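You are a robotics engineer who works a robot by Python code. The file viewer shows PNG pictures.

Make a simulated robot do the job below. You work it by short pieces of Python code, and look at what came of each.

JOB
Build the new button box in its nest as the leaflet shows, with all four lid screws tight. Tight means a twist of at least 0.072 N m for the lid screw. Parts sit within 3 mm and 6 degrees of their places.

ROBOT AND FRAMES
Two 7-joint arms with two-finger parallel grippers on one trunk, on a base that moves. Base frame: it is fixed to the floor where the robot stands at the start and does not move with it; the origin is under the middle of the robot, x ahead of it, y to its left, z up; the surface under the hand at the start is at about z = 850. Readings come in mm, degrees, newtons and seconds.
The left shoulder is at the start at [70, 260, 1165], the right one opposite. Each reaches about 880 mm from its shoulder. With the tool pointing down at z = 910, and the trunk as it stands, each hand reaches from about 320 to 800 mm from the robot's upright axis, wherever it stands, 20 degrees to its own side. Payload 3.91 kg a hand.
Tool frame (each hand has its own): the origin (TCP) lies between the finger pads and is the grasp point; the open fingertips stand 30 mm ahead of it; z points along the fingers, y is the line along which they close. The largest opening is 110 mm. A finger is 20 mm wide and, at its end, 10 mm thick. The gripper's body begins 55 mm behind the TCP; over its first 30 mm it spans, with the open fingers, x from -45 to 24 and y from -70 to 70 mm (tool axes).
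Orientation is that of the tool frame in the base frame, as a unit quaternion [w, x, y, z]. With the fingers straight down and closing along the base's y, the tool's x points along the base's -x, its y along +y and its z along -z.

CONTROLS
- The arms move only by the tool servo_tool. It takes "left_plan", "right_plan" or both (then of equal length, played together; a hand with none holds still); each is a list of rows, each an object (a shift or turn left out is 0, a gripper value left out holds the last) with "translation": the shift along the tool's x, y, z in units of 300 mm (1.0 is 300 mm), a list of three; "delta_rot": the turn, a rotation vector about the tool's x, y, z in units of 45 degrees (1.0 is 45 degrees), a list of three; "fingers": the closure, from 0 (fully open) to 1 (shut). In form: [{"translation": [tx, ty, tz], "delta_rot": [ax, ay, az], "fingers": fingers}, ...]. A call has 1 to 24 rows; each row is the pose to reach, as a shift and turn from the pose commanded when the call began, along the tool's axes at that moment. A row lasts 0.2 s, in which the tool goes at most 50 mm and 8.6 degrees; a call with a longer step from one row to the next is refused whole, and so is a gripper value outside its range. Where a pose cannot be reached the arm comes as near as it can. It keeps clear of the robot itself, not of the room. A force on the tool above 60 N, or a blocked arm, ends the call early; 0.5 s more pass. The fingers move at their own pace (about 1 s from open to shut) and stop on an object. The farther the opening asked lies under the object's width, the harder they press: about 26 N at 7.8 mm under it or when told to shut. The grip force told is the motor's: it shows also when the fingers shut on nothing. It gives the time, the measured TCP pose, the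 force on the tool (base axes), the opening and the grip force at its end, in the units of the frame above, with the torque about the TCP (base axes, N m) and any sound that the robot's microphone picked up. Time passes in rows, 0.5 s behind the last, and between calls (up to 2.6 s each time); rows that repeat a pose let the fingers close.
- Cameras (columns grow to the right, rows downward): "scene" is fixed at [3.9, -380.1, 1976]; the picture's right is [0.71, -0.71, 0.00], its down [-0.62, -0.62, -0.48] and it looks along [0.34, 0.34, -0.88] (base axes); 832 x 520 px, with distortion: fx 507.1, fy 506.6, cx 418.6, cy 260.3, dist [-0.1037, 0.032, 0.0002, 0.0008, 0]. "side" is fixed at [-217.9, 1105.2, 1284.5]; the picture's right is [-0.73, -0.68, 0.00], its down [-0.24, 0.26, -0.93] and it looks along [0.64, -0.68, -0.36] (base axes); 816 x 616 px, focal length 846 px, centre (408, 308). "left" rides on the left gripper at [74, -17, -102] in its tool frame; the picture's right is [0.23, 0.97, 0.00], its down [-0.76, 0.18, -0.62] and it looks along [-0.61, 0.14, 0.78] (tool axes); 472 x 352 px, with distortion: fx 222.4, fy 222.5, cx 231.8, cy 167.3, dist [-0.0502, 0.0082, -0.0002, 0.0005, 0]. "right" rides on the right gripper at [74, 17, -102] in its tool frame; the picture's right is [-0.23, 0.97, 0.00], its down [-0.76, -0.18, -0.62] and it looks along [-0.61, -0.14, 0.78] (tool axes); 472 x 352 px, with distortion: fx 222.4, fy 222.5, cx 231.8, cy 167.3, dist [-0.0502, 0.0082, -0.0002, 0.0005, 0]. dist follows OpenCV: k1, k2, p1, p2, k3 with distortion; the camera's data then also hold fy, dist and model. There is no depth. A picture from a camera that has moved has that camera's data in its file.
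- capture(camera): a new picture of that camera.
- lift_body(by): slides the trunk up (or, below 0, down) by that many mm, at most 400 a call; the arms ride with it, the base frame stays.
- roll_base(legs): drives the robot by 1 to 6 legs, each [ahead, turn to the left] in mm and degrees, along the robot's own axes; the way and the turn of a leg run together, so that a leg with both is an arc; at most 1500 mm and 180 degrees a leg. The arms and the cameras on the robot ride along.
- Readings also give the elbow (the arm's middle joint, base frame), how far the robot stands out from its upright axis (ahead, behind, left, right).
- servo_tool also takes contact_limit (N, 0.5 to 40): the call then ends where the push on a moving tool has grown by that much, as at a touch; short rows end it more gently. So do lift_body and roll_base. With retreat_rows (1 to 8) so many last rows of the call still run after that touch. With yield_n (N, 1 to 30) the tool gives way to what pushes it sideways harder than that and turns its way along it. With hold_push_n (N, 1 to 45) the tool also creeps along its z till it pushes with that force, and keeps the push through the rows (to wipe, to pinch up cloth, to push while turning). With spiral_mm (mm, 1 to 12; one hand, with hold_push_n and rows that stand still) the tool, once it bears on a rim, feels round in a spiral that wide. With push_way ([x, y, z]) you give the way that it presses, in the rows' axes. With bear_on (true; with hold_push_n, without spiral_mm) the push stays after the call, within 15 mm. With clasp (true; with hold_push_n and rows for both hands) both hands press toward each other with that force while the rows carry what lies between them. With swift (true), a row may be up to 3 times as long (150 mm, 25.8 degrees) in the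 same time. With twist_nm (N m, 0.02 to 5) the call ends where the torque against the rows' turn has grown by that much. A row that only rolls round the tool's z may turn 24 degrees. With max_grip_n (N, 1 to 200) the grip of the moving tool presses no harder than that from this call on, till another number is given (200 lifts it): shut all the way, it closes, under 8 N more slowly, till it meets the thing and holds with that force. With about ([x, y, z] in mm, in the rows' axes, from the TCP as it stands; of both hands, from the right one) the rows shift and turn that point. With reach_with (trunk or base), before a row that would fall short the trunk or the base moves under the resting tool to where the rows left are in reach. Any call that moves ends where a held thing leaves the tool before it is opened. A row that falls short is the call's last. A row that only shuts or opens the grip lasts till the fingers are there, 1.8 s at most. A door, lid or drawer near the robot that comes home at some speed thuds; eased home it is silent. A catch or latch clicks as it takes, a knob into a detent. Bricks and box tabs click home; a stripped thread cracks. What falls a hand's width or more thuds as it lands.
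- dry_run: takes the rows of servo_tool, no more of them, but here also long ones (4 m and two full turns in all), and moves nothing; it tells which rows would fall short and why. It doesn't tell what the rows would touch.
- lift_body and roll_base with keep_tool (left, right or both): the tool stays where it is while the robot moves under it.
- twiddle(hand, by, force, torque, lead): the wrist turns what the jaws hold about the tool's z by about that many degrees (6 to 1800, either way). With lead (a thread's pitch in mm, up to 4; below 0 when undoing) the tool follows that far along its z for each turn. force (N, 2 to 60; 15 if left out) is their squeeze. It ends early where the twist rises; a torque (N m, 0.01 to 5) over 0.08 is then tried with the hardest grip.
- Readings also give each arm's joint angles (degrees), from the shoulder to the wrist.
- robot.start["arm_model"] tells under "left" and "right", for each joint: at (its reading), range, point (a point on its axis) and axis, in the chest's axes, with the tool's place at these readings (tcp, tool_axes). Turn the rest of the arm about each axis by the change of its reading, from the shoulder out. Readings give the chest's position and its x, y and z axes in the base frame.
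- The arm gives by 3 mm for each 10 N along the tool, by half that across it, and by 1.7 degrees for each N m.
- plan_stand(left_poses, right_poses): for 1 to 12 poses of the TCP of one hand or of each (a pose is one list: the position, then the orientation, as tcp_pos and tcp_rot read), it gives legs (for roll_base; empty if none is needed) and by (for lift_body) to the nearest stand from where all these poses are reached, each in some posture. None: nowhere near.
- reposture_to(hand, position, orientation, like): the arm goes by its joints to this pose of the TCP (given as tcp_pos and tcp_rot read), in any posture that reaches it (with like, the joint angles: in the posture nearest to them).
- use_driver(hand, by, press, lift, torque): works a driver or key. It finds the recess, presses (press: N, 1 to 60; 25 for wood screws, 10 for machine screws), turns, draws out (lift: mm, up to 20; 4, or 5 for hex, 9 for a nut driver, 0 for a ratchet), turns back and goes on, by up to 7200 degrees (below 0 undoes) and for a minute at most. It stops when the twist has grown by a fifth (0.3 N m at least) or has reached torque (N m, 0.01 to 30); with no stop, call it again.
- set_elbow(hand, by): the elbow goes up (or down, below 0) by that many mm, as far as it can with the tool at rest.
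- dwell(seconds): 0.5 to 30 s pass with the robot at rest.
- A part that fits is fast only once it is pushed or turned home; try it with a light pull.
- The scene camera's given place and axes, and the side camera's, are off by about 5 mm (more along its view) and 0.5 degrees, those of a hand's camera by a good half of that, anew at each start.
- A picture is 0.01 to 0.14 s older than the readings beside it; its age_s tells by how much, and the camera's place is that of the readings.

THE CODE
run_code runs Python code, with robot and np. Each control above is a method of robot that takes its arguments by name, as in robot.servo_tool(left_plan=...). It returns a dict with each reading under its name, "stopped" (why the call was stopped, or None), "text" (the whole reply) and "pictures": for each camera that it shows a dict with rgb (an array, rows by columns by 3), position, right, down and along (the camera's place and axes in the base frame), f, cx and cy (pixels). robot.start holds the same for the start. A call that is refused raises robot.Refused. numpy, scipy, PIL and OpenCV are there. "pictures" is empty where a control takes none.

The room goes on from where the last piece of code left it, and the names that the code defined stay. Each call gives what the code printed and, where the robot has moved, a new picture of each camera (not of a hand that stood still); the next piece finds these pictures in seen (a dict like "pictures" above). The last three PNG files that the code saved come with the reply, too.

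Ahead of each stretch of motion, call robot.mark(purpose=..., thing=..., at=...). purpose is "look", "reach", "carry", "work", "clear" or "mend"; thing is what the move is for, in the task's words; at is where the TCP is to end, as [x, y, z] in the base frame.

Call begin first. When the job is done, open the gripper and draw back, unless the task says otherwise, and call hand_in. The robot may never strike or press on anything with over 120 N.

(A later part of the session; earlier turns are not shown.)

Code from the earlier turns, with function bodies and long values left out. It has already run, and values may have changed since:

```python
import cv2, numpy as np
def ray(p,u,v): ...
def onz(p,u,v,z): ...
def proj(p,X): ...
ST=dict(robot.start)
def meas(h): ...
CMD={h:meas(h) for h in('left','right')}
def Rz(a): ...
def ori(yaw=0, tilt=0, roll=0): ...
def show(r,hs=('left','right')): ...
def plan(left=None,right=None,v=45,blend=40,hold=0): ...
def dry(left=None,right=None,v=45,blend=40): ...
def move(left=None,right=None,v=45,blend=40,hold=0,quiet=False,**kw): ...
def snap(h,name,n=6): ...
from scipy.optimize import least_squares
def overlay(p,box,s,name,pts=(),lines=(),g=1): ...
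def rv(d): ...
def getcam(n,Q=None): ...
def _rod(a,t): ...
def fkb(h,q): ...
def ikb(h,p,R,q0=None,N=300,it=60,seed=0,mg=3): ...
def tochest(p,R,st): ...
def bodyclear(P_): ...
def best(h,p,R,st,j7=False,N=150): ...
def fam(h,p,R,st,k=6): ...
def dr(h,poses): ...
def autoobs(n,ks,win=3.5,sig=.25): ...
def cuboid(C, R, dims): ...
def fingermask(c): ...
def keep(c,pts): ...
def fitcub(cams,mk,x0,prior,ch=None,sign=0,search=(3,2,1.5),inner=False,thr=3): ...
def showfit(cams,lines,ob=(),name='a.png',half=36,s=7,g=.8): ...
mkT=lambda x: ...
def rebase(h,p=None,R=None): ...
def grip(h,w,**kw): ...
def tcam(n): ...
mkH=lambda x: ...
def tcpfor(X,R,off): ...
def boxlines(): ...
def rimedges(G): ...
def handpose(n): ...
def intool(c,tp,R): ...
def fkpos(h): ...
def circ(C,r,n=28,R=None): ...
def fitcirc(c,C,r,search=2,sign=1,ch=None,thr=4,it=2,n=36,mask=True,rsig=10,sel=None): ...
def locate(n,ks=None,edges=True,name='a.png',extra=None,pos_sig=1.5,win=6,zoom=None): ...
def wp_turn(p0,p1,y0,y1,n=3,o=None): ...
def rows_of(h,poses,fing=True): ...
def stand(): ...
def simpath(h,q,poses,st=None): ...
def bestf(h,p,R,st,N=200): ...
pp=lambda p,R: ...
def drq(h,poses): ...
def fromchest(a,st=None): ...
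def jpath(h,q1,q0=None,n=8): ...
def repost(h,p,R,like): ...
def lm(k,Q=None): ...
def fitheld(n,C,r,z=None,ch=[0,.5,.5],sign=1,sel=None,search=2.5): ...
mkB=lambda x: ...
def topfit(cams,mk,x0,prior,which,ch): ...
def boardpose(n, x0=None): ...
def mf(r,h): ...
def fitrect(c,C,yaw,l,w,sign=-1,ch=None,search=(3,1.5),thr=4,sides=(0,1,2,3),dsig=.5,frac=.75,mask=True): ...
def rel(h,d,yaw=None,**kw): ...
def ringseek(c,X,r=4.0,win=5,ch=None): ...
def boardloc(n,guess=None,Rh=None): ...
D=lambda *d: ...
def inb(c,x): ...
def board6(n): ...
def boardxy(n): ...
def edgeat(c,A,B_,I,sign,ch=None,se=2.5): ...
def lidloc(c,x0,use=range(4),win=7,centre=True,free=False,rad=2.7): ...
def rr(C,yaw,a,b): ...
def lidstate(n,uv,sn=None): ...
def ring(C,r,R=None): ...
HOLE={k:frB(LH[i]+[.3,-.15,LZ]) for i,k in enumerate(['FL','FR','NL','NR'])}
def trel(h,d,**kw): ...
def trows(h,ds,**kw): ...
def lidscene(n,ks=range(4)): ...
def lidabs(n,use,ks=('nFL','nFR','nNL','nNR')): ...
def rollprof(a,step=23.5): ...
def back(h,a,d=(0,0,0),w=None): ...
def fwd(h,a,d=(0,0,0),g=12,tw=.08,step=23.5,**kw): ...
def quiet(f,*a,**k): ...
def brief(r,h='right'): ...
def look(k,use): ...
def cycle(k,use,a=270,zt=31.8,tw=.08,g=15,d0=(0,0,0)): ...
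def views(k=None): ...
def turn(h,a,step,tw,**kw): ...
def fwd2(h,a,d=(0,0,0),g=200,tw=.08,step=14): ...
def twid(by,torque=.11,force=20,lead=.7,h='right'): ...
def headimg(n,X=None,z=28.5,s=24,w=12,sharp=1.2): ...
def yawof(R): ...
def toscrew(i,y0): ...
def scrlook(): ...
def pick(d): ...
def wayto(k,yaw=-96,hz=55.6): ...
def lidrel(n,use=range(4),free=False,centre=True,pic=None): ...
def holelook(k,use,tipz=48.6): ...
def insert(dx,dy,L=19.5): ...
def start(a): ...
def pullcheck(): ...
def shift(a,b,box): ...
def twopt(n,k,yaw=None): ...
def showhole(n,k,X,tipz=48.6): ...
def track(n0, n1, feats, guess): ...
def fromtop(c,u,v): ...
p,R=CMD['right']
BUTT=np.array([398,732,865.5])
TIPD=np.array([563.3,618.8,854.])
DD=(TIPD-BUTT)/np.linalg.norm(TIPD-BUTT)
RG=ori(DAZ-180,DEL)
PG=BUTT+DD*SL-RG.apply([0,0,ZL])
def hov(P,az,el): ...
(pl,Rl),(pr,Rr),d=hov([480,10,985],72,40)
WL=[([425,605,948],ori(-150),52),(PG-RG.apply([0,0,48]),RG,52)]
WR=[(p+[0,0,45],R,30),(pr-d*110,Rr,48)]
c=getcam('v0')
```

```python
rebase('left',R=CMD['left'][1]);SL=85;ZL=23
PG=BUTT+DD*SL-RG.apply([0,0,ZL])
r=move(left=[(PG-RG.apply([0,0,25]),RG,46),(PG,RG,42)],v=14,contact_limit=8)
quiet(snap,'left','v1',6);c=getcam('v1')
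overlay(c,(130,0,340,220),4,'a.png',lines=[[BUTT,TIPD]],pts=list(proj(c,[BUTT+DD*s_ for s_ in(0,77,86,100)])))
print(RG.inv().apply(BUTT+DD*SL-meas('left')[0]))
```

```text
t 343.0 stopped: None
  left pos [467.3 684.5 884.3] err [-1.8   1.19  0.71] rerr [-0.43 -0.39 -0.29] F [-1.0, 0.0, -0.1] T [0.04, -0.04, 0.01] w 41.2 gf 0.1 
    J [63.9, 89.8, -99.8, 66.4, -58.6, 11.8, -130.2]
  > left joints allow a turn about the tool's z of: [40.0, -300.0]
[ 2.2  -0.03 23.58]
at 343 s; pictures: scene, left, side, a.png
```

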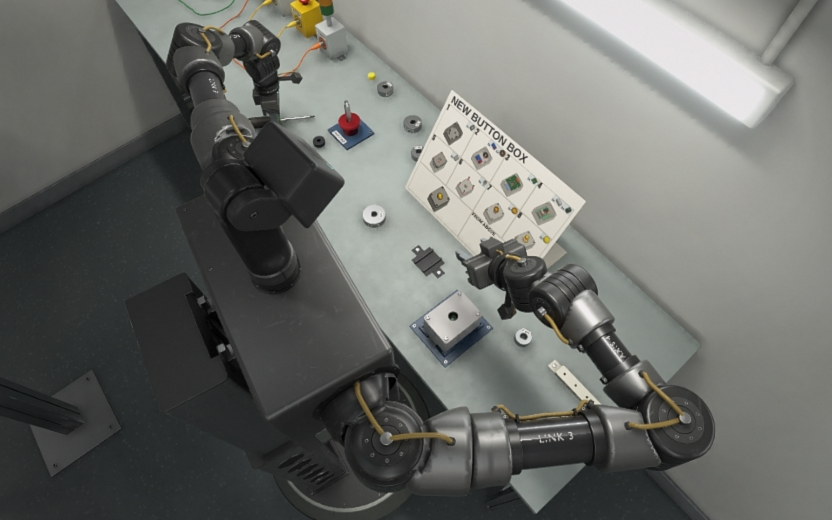

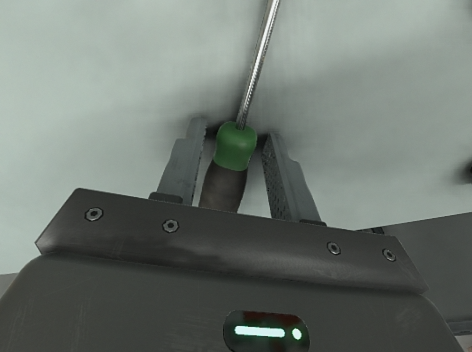

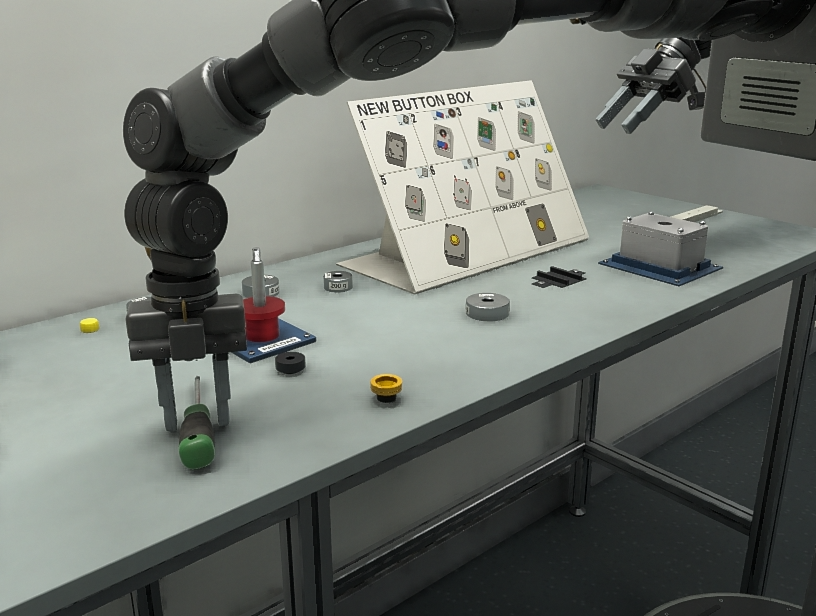

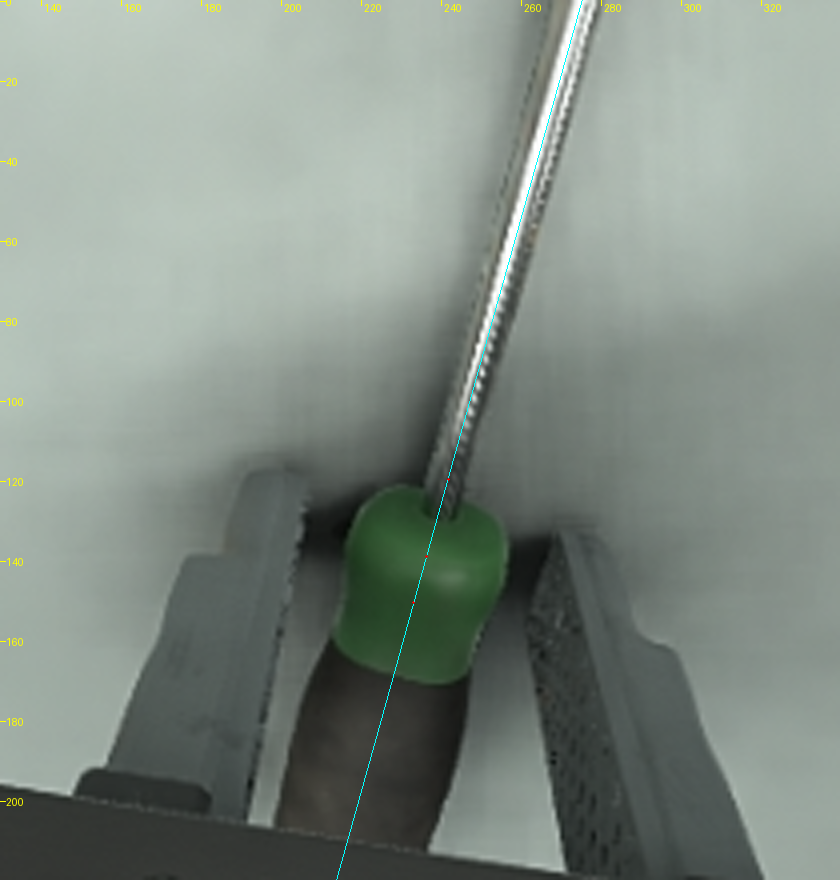

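```python
r=grip('left',0,max_grip_n=200);PGRASP=(CMD['left'][0].copy(),meas('left')[0].copy(),fkpos('left'),list(ST['left_joint angles']))
quiet(snap,'left','v2',6);quiet(snap,'side','ev2',6);c=tcam('v2')
overlay(c,(130,0,340,220),4,'a.png',lines=[[[-85,0,23.5],[115,0,23.5]]])
overlay(getcam('ev2'),(150,365,240,480),7,'b.png',g=.8)
pL=CMD['left'][0]
WL=[(pL+[0,0,62],RG),([450,500,948],ori(-192,3)),([455,300,958],ori(-158,6)),([468,150,978],ori(-130,18)),(pl,Rl)]
dry(left=WL,v=40)
PP,_=plan(left=WL,v=40)
for p_,R_,o_ in PP['left']: print(p_.round(),'tip',(p_+R_.apply([113,0,23])).round(),'butt',(p_+R_.apply([-87,0,23])).round())
```

```text
t 343.8 stopped: None
  left pos [467.5 684.7 884.1] err [-1.6   1.39  0.51] rerr [-0.43 -0.39 -0.29] F [0.1, 0.2, -0.2] T [0.0, -0.02, -0.02] w 26.5 gf 26.0 
    J [63.9, 89.8, -99.8, 66.3, -58.5, 11.8, -130.3]
  > left_mean force: [0.08, -0.05, -0.14]
  > right_mean force: [-0.02, 0.02, 0.14]
  > left joints allow a turn about the tool's z of: [40.0, -300.0]
22 rows: every row is in reach
[469. 683. 899.] tip [561. 620. 870.] butt [396. 733. 881.]
[469. 681. 929.] tip [561. 619. 899.] butt [396. 731. 911.]
[467. 658. 946.] tip [562. 600. 916.] butt [391. 704. 928.]
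[462. 620. 946.] tip [562. 570. 917.] butt [384. 659. 928.]
[458. 580. 947.] tip [562. 539. 918.] butt [377. 613. 929.]
[454. 541. 947.] tip [561. 509. 918.] butt [370. 567. 929.]
[451. 502. 948.] tip [561. 479. 919.] butt [365. 520. 930.]
[451. 463. 950.] tip [562. 452. 920.] butt [363. 471. 932.]
[452. 423. 952.] tip [563. 425. 921.] butt [363. 422. 935.]
[453. 384. 954.] tip [563. 399. 922.] butt [365. 372. 938.]
[454. 345. 956.] tip [561. 372. 922.] butt [368. 323. 941.]
[455. 306. 958.] tip [558. 346. 923.] butt [372. 275. 945.]
[458. 271. 962.] tip [554. 321. 923.] butt [378. 230. 952.]
[460. 238. 966.] tip [549. 296. 922.] butt [386. 188. 960.]
[463. 204. 971.] tip [544. 271. 922.] butt [394. 147. 969.]
[466. 171. 975.] tip [537. 244. 921.] butt [404. 106. 978.]
[469. 140. 980.] tip [531. 217. 920.] butt [414.  70. 988.]
[473. 112. 985.] tip [525. 189. 917.] butt [ 424.   38. 1000.]
[477.  84. 990.] tip [519. 160. 915.] butt [ 434.    8. 1013.]
[480.  57. 996.] tip [514. 130. 913.] butt [ 446.  -21. 1026.]
[ 483.   35. 1000.] tip [509. 105. 912.] butt [ 455.  -43. 1035.]
[ 484.   23. 1002.] tip [507.  92. 912.] butt [ 459.  -54. 1040.]
at 344 s; pictures: scene, left, side, a.png, b.png
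```

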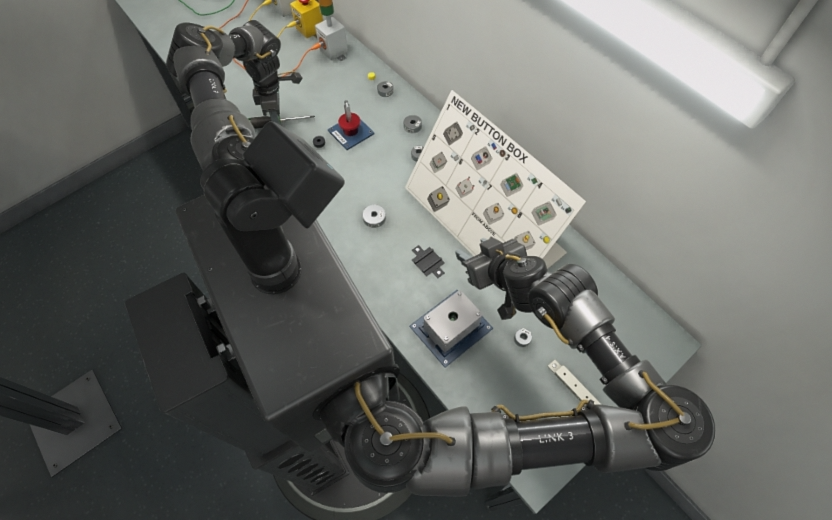

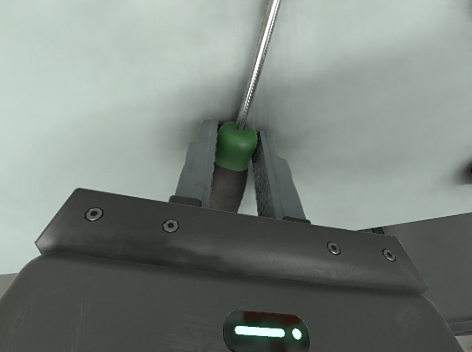

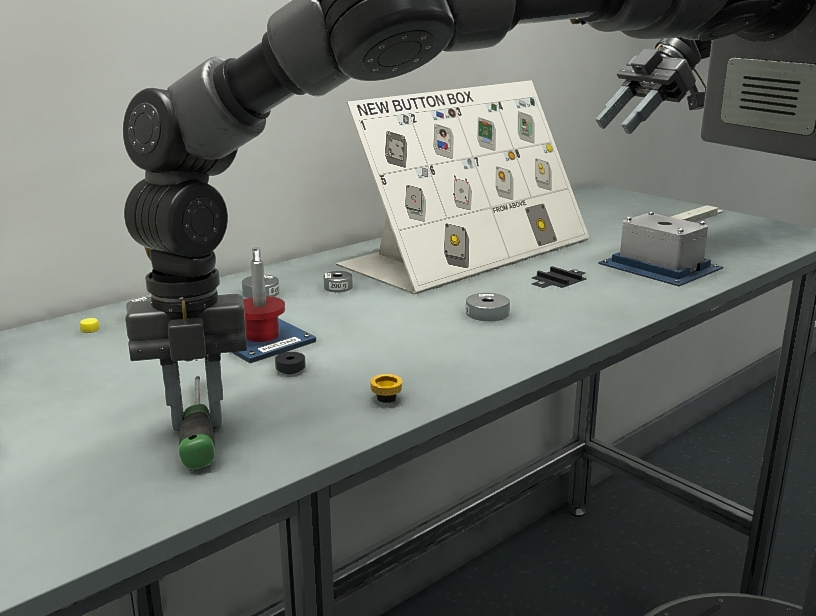

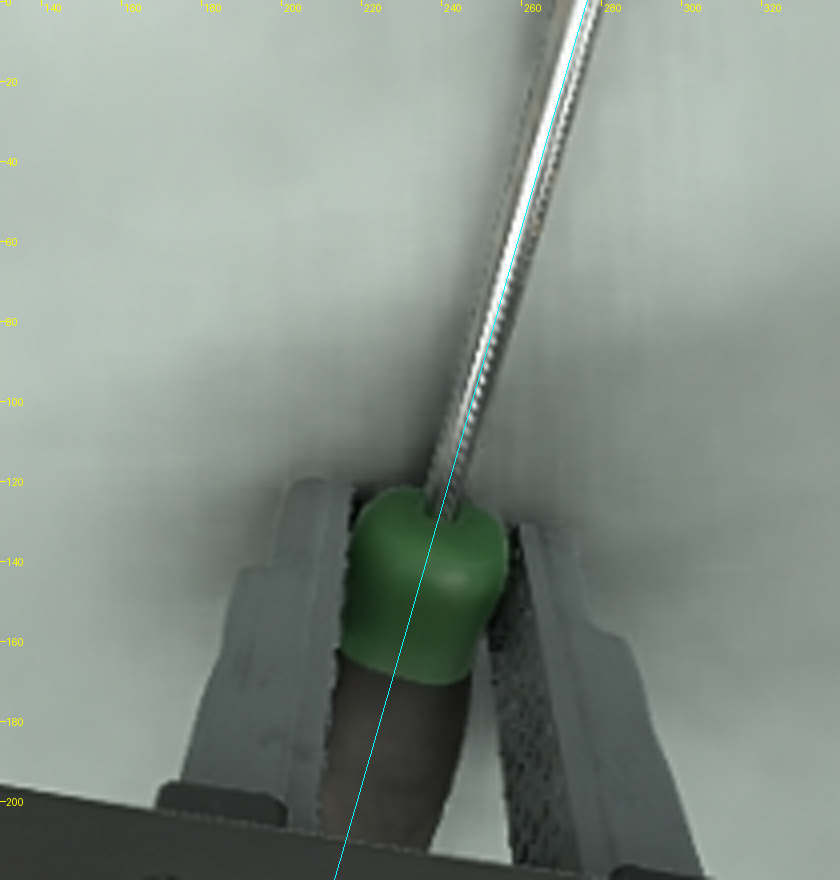

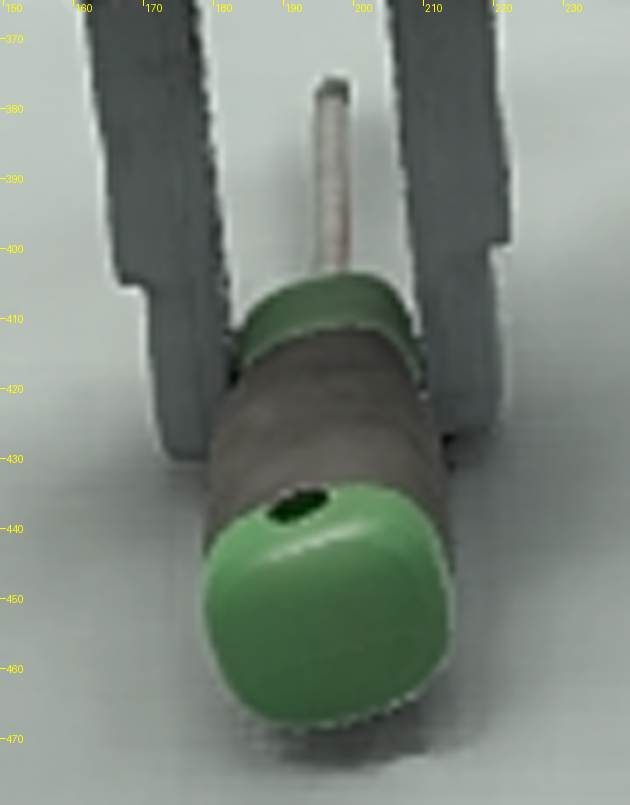

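```python
robot.mark(purpose='carry',thing='screwdriver',at=pl.tolist())
r=move(left=[(pL+[0,0,58],RG),([448,630,946],ori(-208,3.3))],v=30,blend=25)
quiet(snap,'left','v3',6);print(shift('v2','v3',(222,135,250,178)))
sh=shift('v2','v3',(222,135,250,178))
WL=[([425,500,949],ori(-192,3)),([450,300,958],ori(-158,6)),([468,150,978],ori(-130,18)),(pl,Rl)]
dry(left=WL,v=40)
overlay(tcam('v3'),(130,0,340,220),4,'a.png',lines=[[[-85,0,23.5],[115,0,23.5]]]);0
```

```text
t 345.5 stopped: None
  left pos [446.6 633.2 945.2] err [-1.4  3.2 -0.8] rerr [ 0.09 -0.6  -0.14] F [-0.4, -0.1, -0.8] T [0.02, 0.0, 0.02] w 26.5 gf 25.8 
    J [77.2, 99.4, -96.5, 87.5, -73.3, 1.4, -115.5]
  > left joints allow a turn about the tool's z of: [50.0, -290.0]
[-1.09 -0.32]
19 rows: every row is in reach
at 345 s; pictures: scene, left, side, a.png
```

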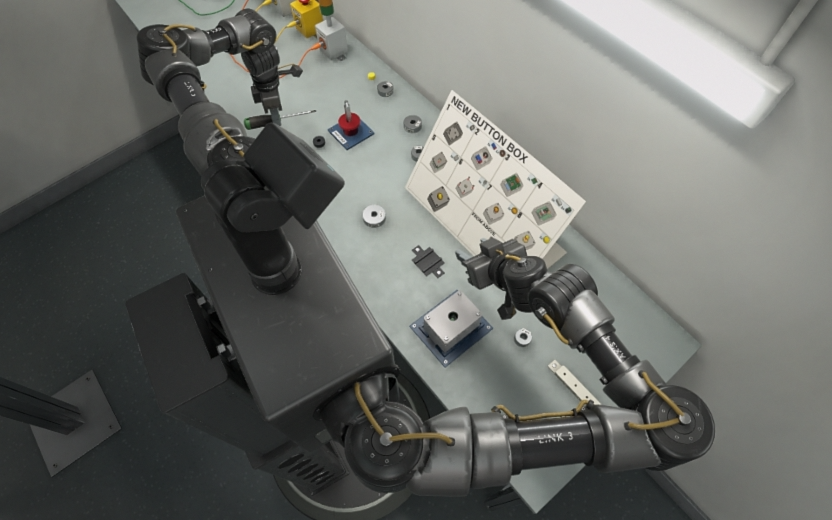

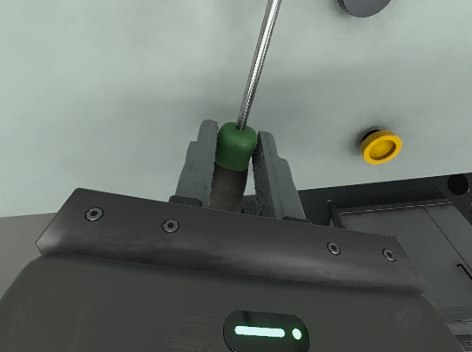

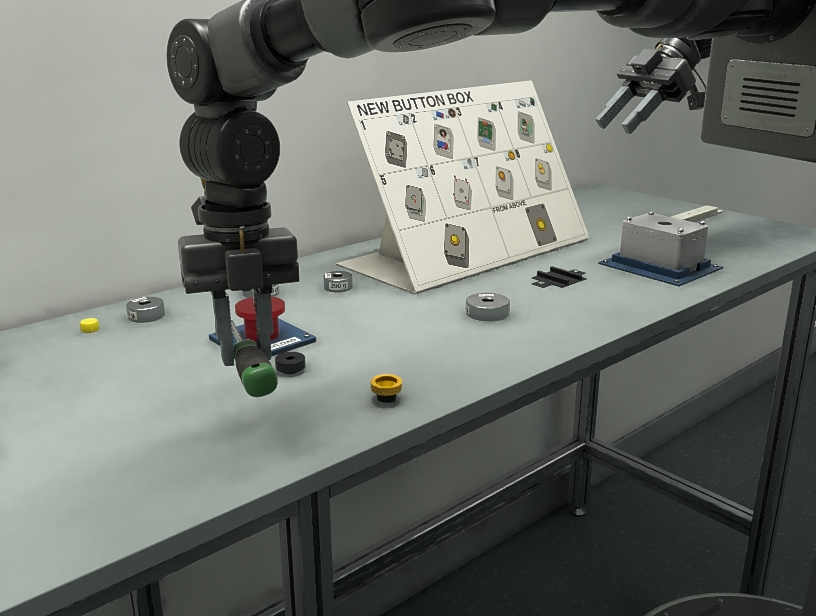

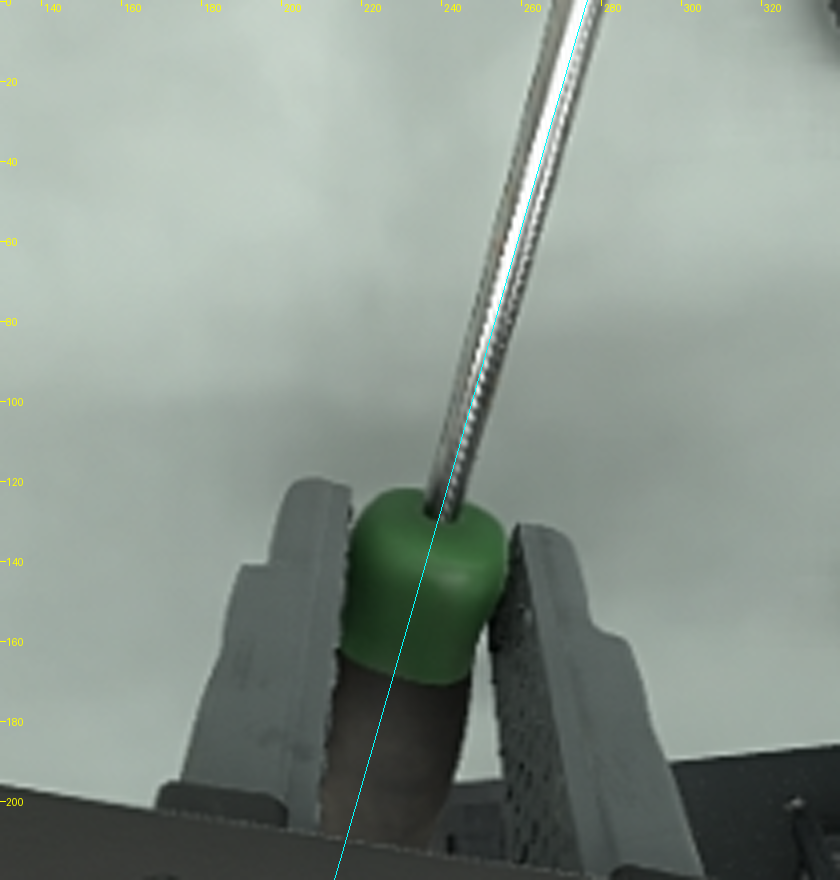

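```python
r=move(left=WL,v=40);show(r,['right'])
quiet(snap,'left','v4',8);quiet(snap,'right','u0',8);quiet(snap,'side','eu0',8);quiet(snap,'scene','su0',8)
def drvL(): p,R=meas('left');return p+R.apply([-87.3,0,23.5]),p+R.apply([112.7,0,23.5])
Bt,Tp=drvL()
pm,Rm=meas('right');print('in right tool',Rm.inv().apply(Bt-pm),Rm.inv().apply(Tp-pm))
def ovl(n,A,B_,name,s,m=25,extra=()):
    c=getcam(n);uv=proj(c,[A,B_]);H_,W_=c['rgb'].shape[:2];b=(int(max(0,uv[:,0].min()-m)),int(max(0,uv[:,1].min()-m)),int(min(W_,uv[:,0].max()+m)),int(min(H_,uv[:,1].max()+m)))
    return overlay(c,b,s,name,pts=list(uv),lines=[[A,B_]]+list(extra),g=.8)
ovl('u0',Bt,Tp,'a.png',8,35);ovl('eu0',Bt,Tp,'b.png',7);ovl('su0',Bt,Tp,'c.png',9);0
```

```text
t 350.3 stopped: None
  left pos [ 478.5   26.2 1004.8] err [-5.87  2.75  2.95] rerr [-0.03 -0.43 -0.55] F [0.0, 0.0, -0.6] T [0.02, 0.02, -0.01] w 26.5 gf 26.2 
    J [80.1, 49.9, -93.1, 124.7, -47.4, 3.2, 67.5]
  > left joints allow a turn about the tool's z of: [240.0, -100.0]
t 350.3 stopped: None
  right pos [ 440.6 -108.5 1088.6] err [-0.58  0.98 -1.82] rerr [-0.03  0.21  0.24] F [-0.4, -0.1, -0.8] T [0.0, -0.01, 0.01] w 48.3 gf 0.1 
    J [87.1, 31.9, -91.8, 128.2, -38.9, -10.0, 93.4]
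  > left joints allow a turn about the tool's z of: [240.0, -100.0]
in right tool [-2.13  6.24 73.75] [ -2.82   2.78 273.72]
at 350 s; pictures: scene, left, side, a.png, b.png, c.png
```

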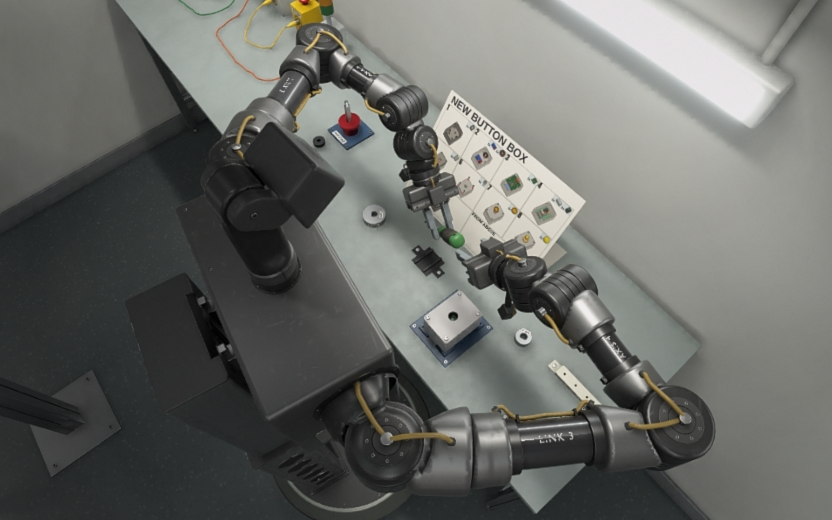

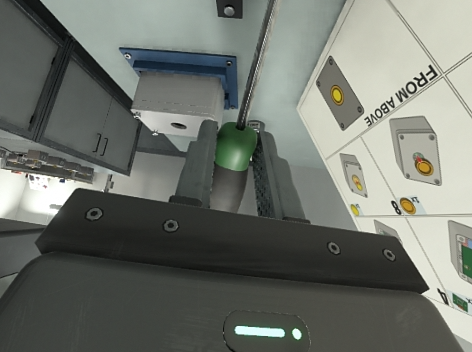

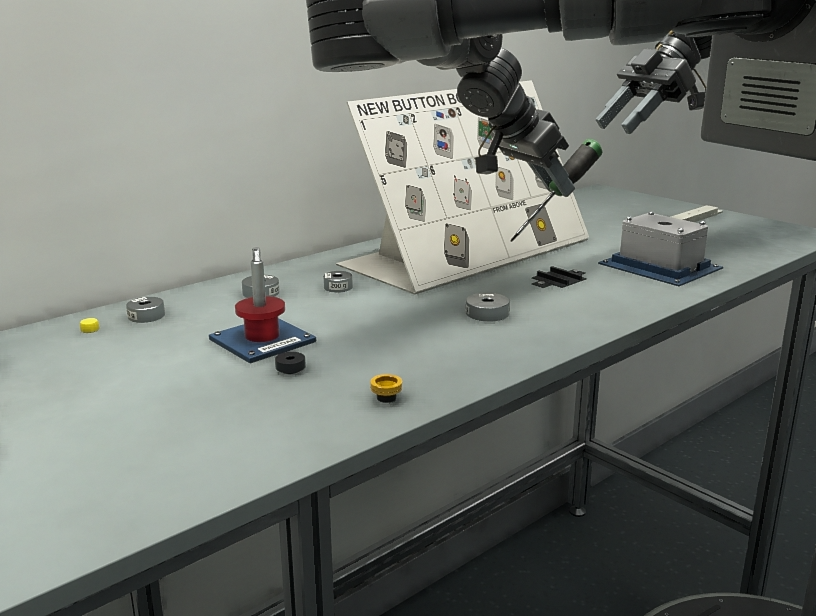

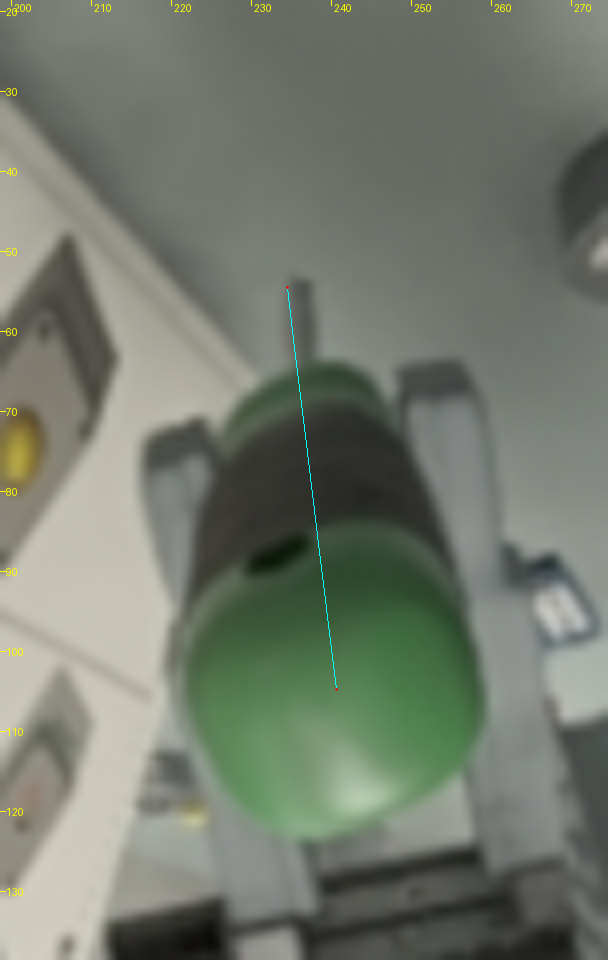

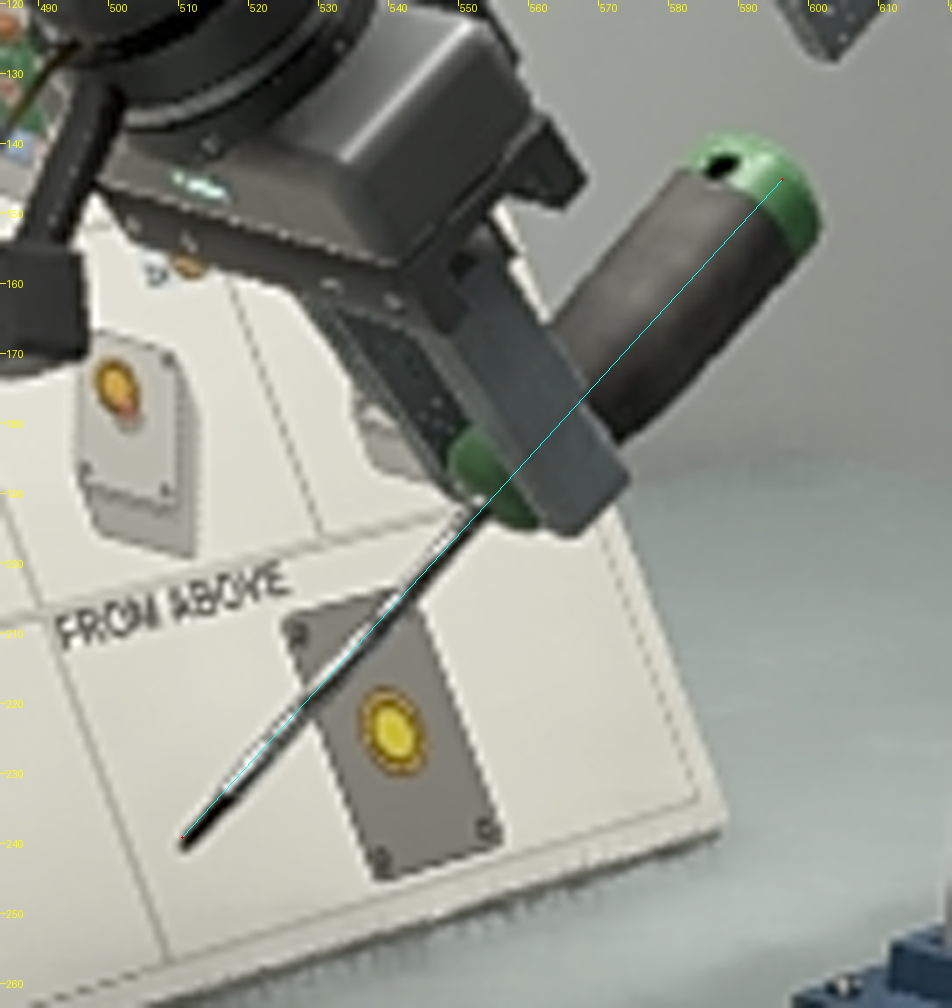

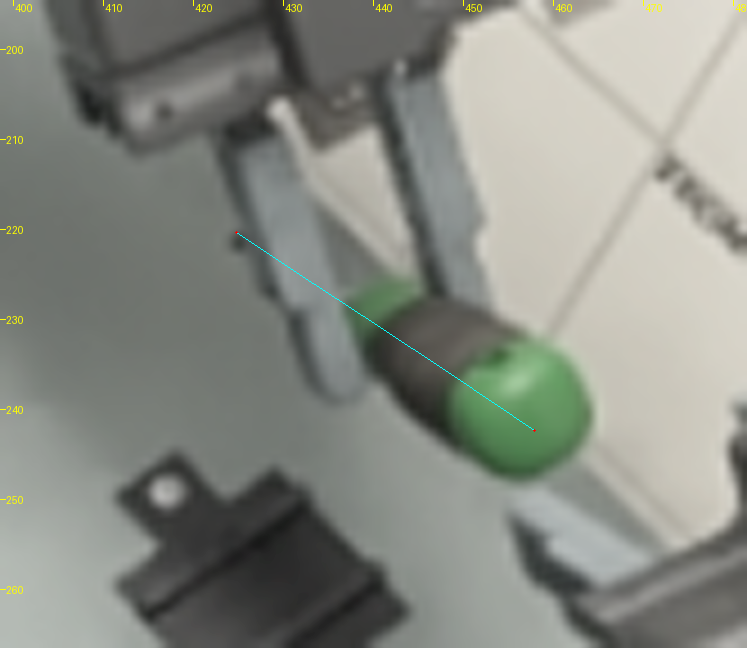

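```python
cu,ce,cs=getcam('u0'),getcam('eu0'),getcam('su0')
def lres(c,uv,A,d):
    o,r_=ray(c,*uv);n=np.cross(r_,d);return (A-o)@n/np.linalg.norm(n)
def pres(c,uv,X):
    o,r_=ray(c,*uv);v=X-o;return v-(v@r_)*r_
def f(x):
    A=pm+Rm.apply(x[:3]);d=Rm.apply([x[3],x[4],1]);d/=np.linalg.norm(d);L=x[5];oe,os_=x[6:9],x[9:12]
    return np.r_[pres(cu,(236.1,54.2),A+d*L)/.6,pres(cu,(240.4,103.6),A+d*11.5)/.5,pres(ce,(510.6,240.6),A+d*L+oe)/.5,lres(ce,(553.3,193.3),A+oe,d)/.5,lres(ce,(589.9,150.6),A+oe,d)/.5,pres(ce,(589.9,150.6),A+oe+d*15)/1.5,
        pres(cs,(424.8,221.4),A+d*L+os_)/1.2,pres(cs,(456.3,240),A+d*11.5+os_)/1.2,oe/2,os_/2,(L-200)/2]
s=least_squares(f,np.r_[-2,6,74,0,0,200,np.zeros(6)]);print(s.x,np.degrees(s.x[3:5]),np.abs(s.fun).max());xs=s.x
ct=tcam('u0');Hh_=onz(ct,233.2,88,xs[2]+10.5);print(Hh_-xs[:3],np.degrees(np.arctan2(*(Hh_-xs[:3])[1::-1])))
def sq(C,a,roll,n=3.0,R=None):
    t=np.linspace(0,2*np.pi,49);r_=a/(np.abs(np.cos(t))**n+np.abs(np.sin(t))**n)**(1/n);return C+Rz(roll).apply(np.c_[r_*np.cos(t),r_*np.sin(t),0*t])
dd=np.array([xs[3],xs[4],1]);overlay(ct,(205,45,275,130),11,'a.png',lines=[sq(xs[:3]+dd*14,15,-11),[xs[:3],xs[:3]+dd*xs[5]]],g=.8);0
```

```text
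[ -5.31   5.98  72.38   0.01  -0.   201.91  -0.1    0.78  -1.43   0.43  -1.63  -0.61] [ 0.66 -0.27] 1.6145370948603652
[15.26 -3.24 10.5 ] -11.998420173763096
at 350 s; pictures: a.png
```

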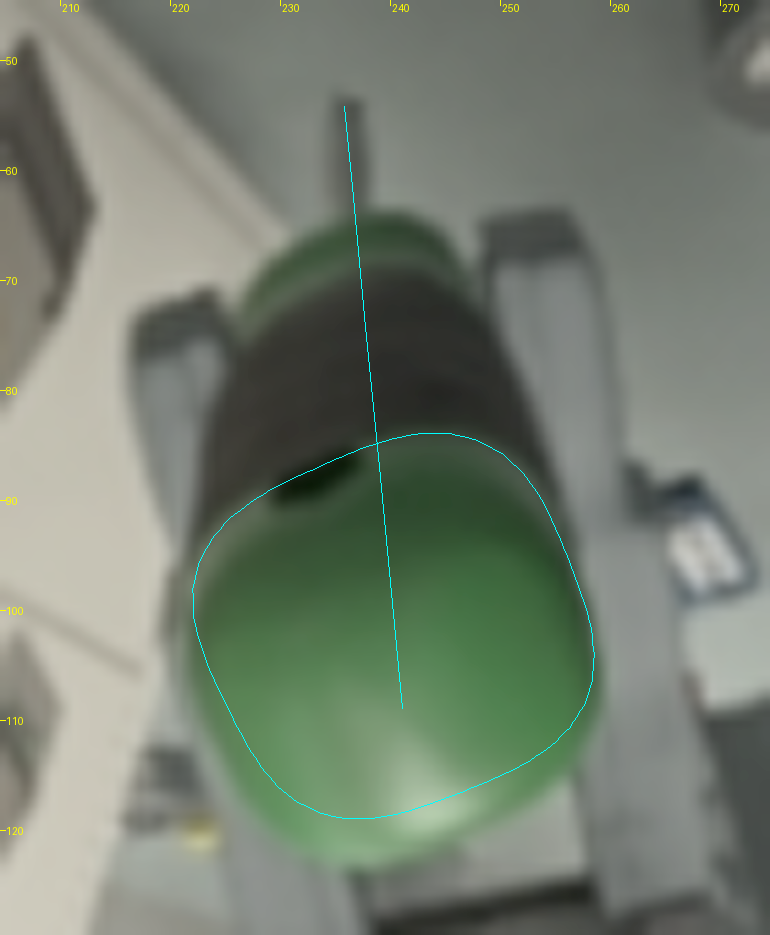

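```python
SR=36
A=pm+Rm.apply(xs[:3]);dW=Rm.apply([xs[3],xs[4],1]);dW/=np.linalg.norm(dW)
Rt=Rm*rv([-np.degrees(xs[4]),np.degrees(xs[3]),0])*Rz(-11.5);print(Rt.apply([0,0,1]),dW)
rebase('right')
robot.mark(purpose='reach',thing='screwdriver',at=(A+dW*SR).tolist())
r=move(right=[(A-dW*36,Rt,48),(A+dW*SR,Rt,46)],v=22,blend=15,contact_limit=5)
quiet(snap,'right','u1',10);quiet(snap,'side','eu1',8);quiet(snap,'scene','su1',8);quiet(snap,'left','v5',6)
pm1,Rm1=meas('right');print(Rm1.inv().apply(A-pm1),Rm1.inv().apply(A+dW*202-pm1))
ct=tcam('u1');overlay(ct,(170,55,300,210),7,'a.png',lines=[[[0,.2,-36],[0,.2,166]]],pts=list(proj(ct,[[0,.2,166]])),g=.7)
ovl('eu1',A-dW*40,A+dW*202,'b.png',6);0
```

```text
[ 0.23  0.72 -0.65] [ 0.23  0.72 -0.65]
t 355.1 stopped: None
  right pos [ 463.1  -24.6 1022.8] err [1.99 0.09 0.23] rerr [-0.03 -0.44  0.13] F [0.9, -0.2, 0.4] T [0.0, 0.0, -0.01] w 45.2 gf 0.0 
    J [79.8, 17.5, -95.7, 117.0, -35.5, -18.4, 76.9]
  > right joints allow a turn about the tool's z of: [100.0, -260.0]
[  0.19   1.82 -36.39] [  0.44   2.53 165.61]
at 355 s; pictures: scene, right, side, a.png, b.png
```

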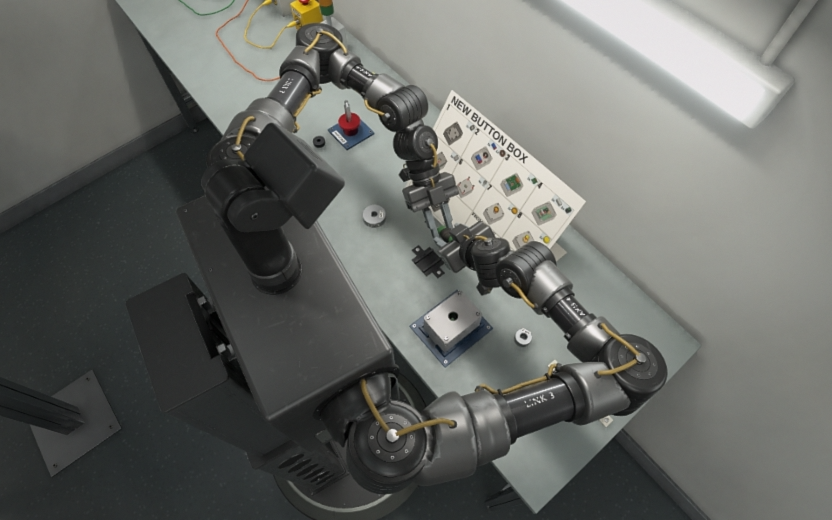

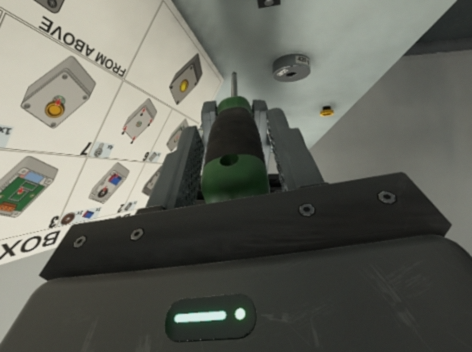

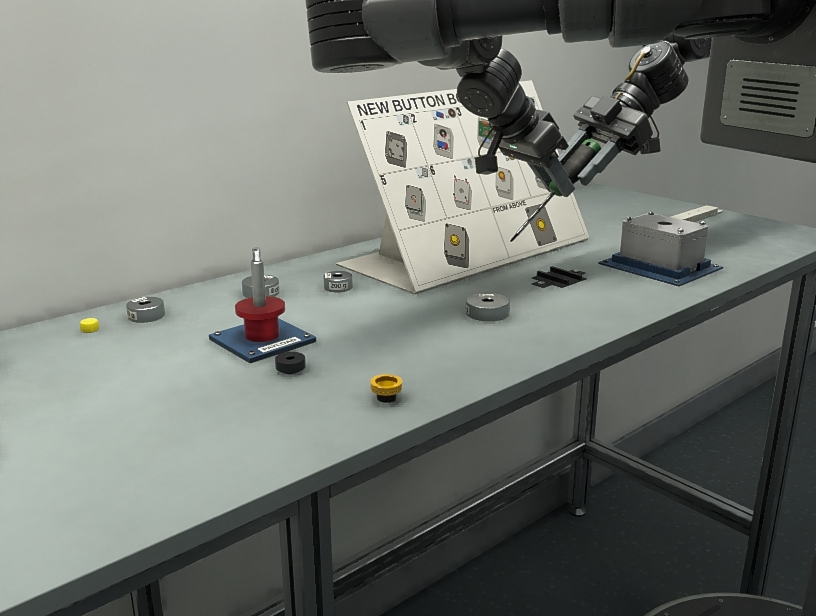

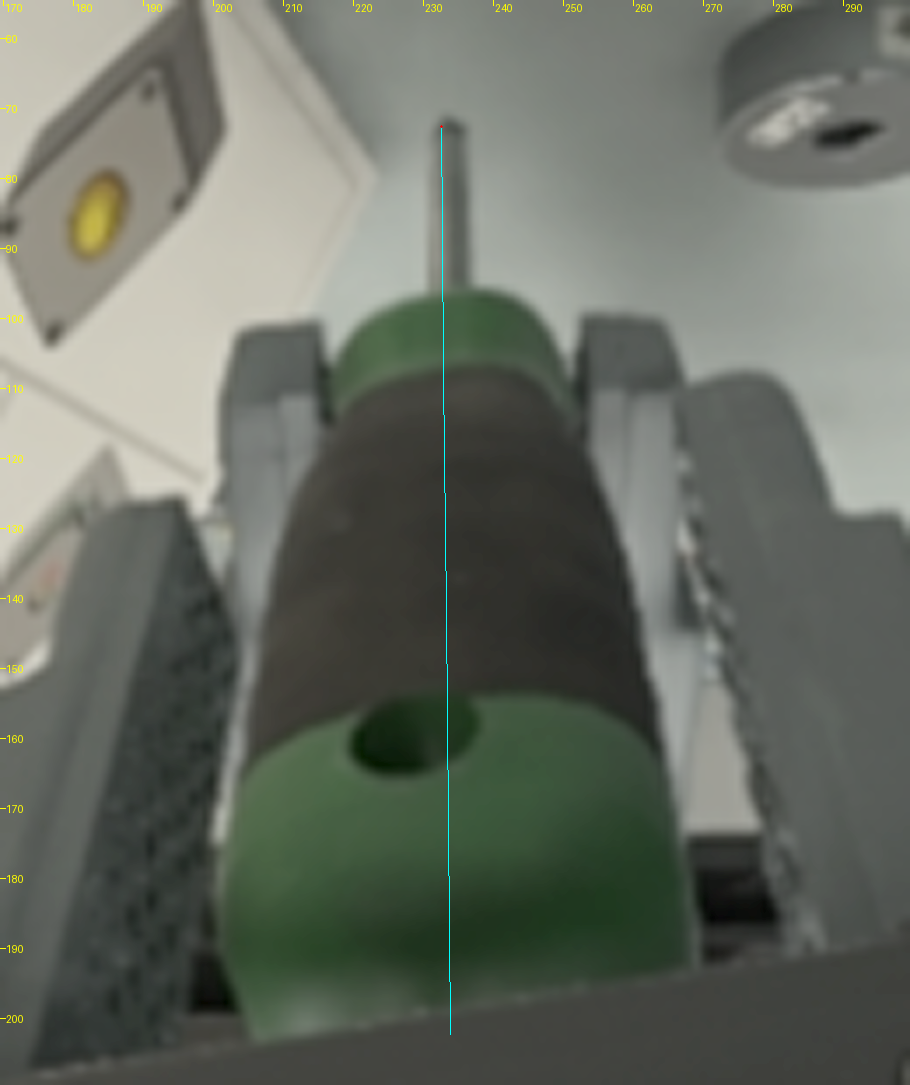

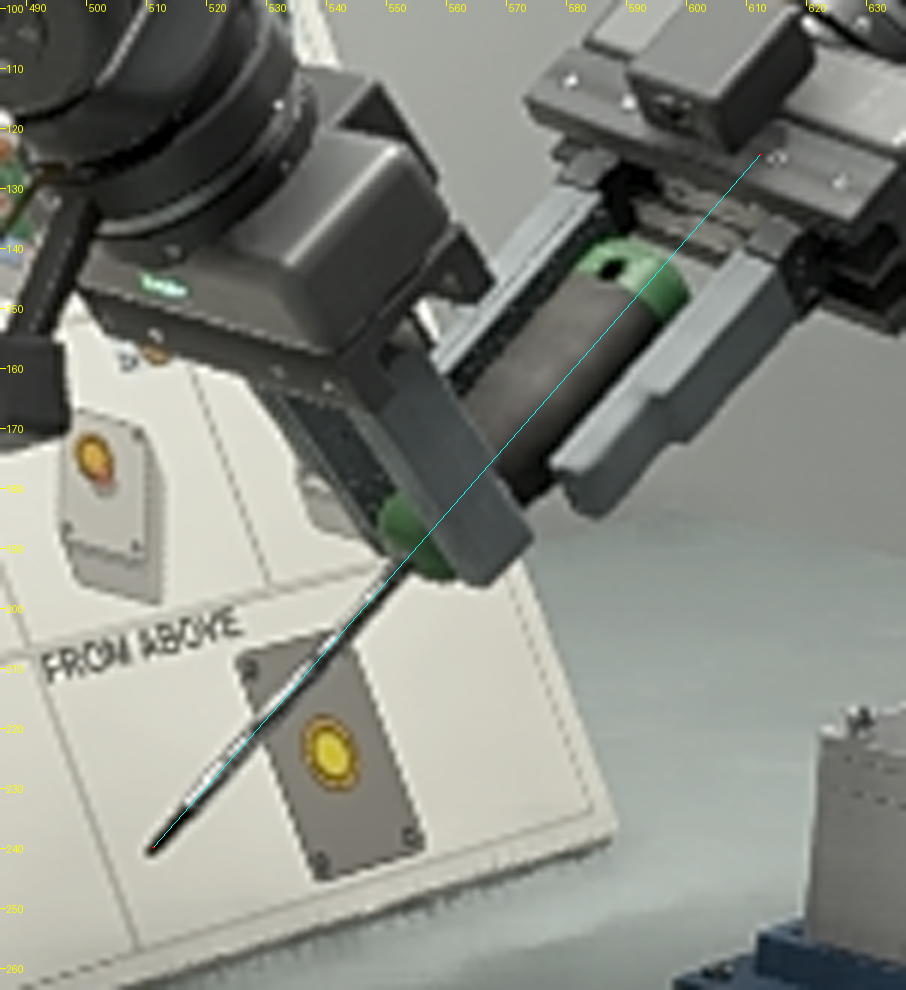

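```python
print(proj(ct,[[14.7,.6,-25.9]]),onz(ct,228.7,159.3,-25.9),onz(ct,234,72,165.6))
overlay(ct,(170,55,300,210),6,'c.png',lines=[sq(np.array([0,.6,-21.]),15.2,0)],g=.7)
Xh=onz(ct,228.7,159.3,-25.9)
if abs(Xh[0]-14.8)<1.6:
    r=quiet(trows,'right',[(0,.5,0,0,38),(0,.5,0,0,0)],max_grip_n=200);show(r)
    quiet(snap,'right','u2',10);ct=tcam('u2');overlay(ct,(170,55,300,210),7,'a.png',lines=[[[0,.2,-36],[0,.2,166]]],pts=list(proj(ct,[[0,.2,166]])),g=.7)
```

```text
[[227.21 162.84]] [ 16.43   1.69 -25.9 ] [  0.41   1.9  165.6 ]
at 355 s; pictures: c.png
```

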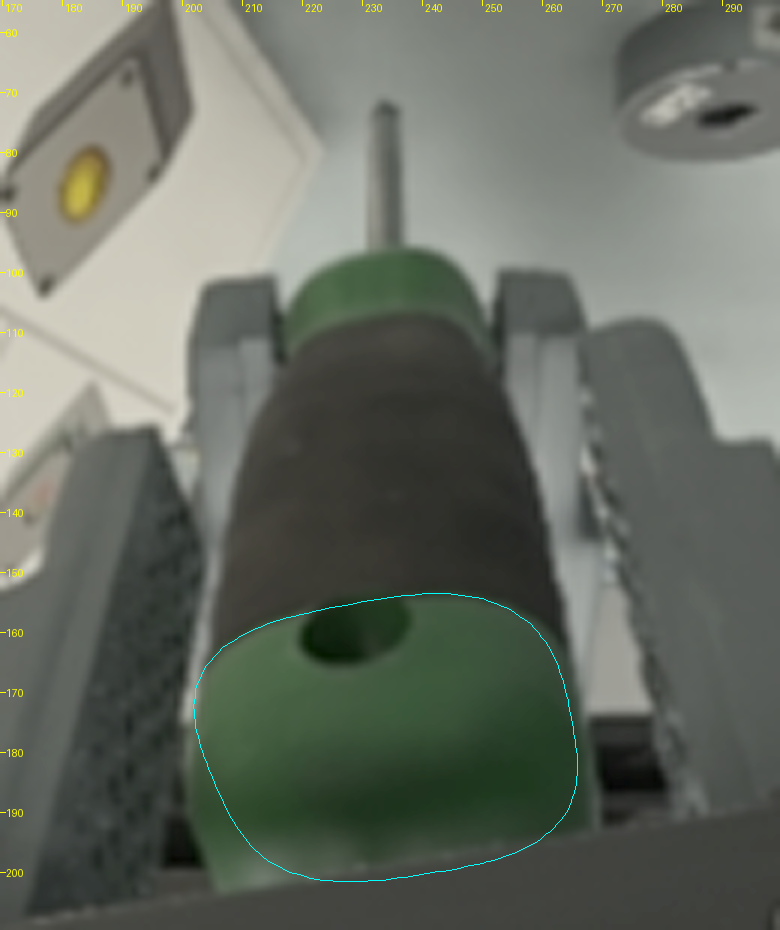

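```python
r=quiet(trows,'right',[(0,.7,0,0,38),(0,.7,0,0,0)],max_grip_n=200);show(r)
HAND={h:(CMD[h][0].copy(),CMD[h][1],meas(h)[0].copy(),meas(h)[1],list(ST[h+'_joint angles'])) for h in('left','right')}
quiet(snap,'right','u2',10);quiet(snap,'left','v6',6);ct=tcam('u2');overlay(ct,(170,55,300,210),6,'a.png',lines=[[[0,.2,-36],[0,.2,166]]],pts=list(proj(ct,[[0,.2,166]])),g=.7);0
```

```text
t 355.9 stopped: None
  left pos [ 477.2   25.3 1005.3] err [-7.17  1.85  3.45] rerr [-0.03 -0.43 -0.55] F [-1.7, -0.1, -0.7] T [0.0, -0.04, 0.02] w 26.5 gf 25.6 
    J [80.4, 49.9, -93.0, 124.9, -47.6, 3.4, 67.7]
  right pos [ 461.5  -24.3 1023.2] err [1.07 0.27 0.73] rerr [-0.03 -0.44  0.13] F [1.4, -0.1, -0.6] T [0.01, 0.0, -0.03] w 31.2 gf 26.2 
    J [79.7, 17.3, -95.7, 117.2, -35.6, -18.8, 77.1]
  > right joints allow a turn about the tool's z of: [100.0, -260.0]
at 356 s; pictures: scene, right, side, a.png
```

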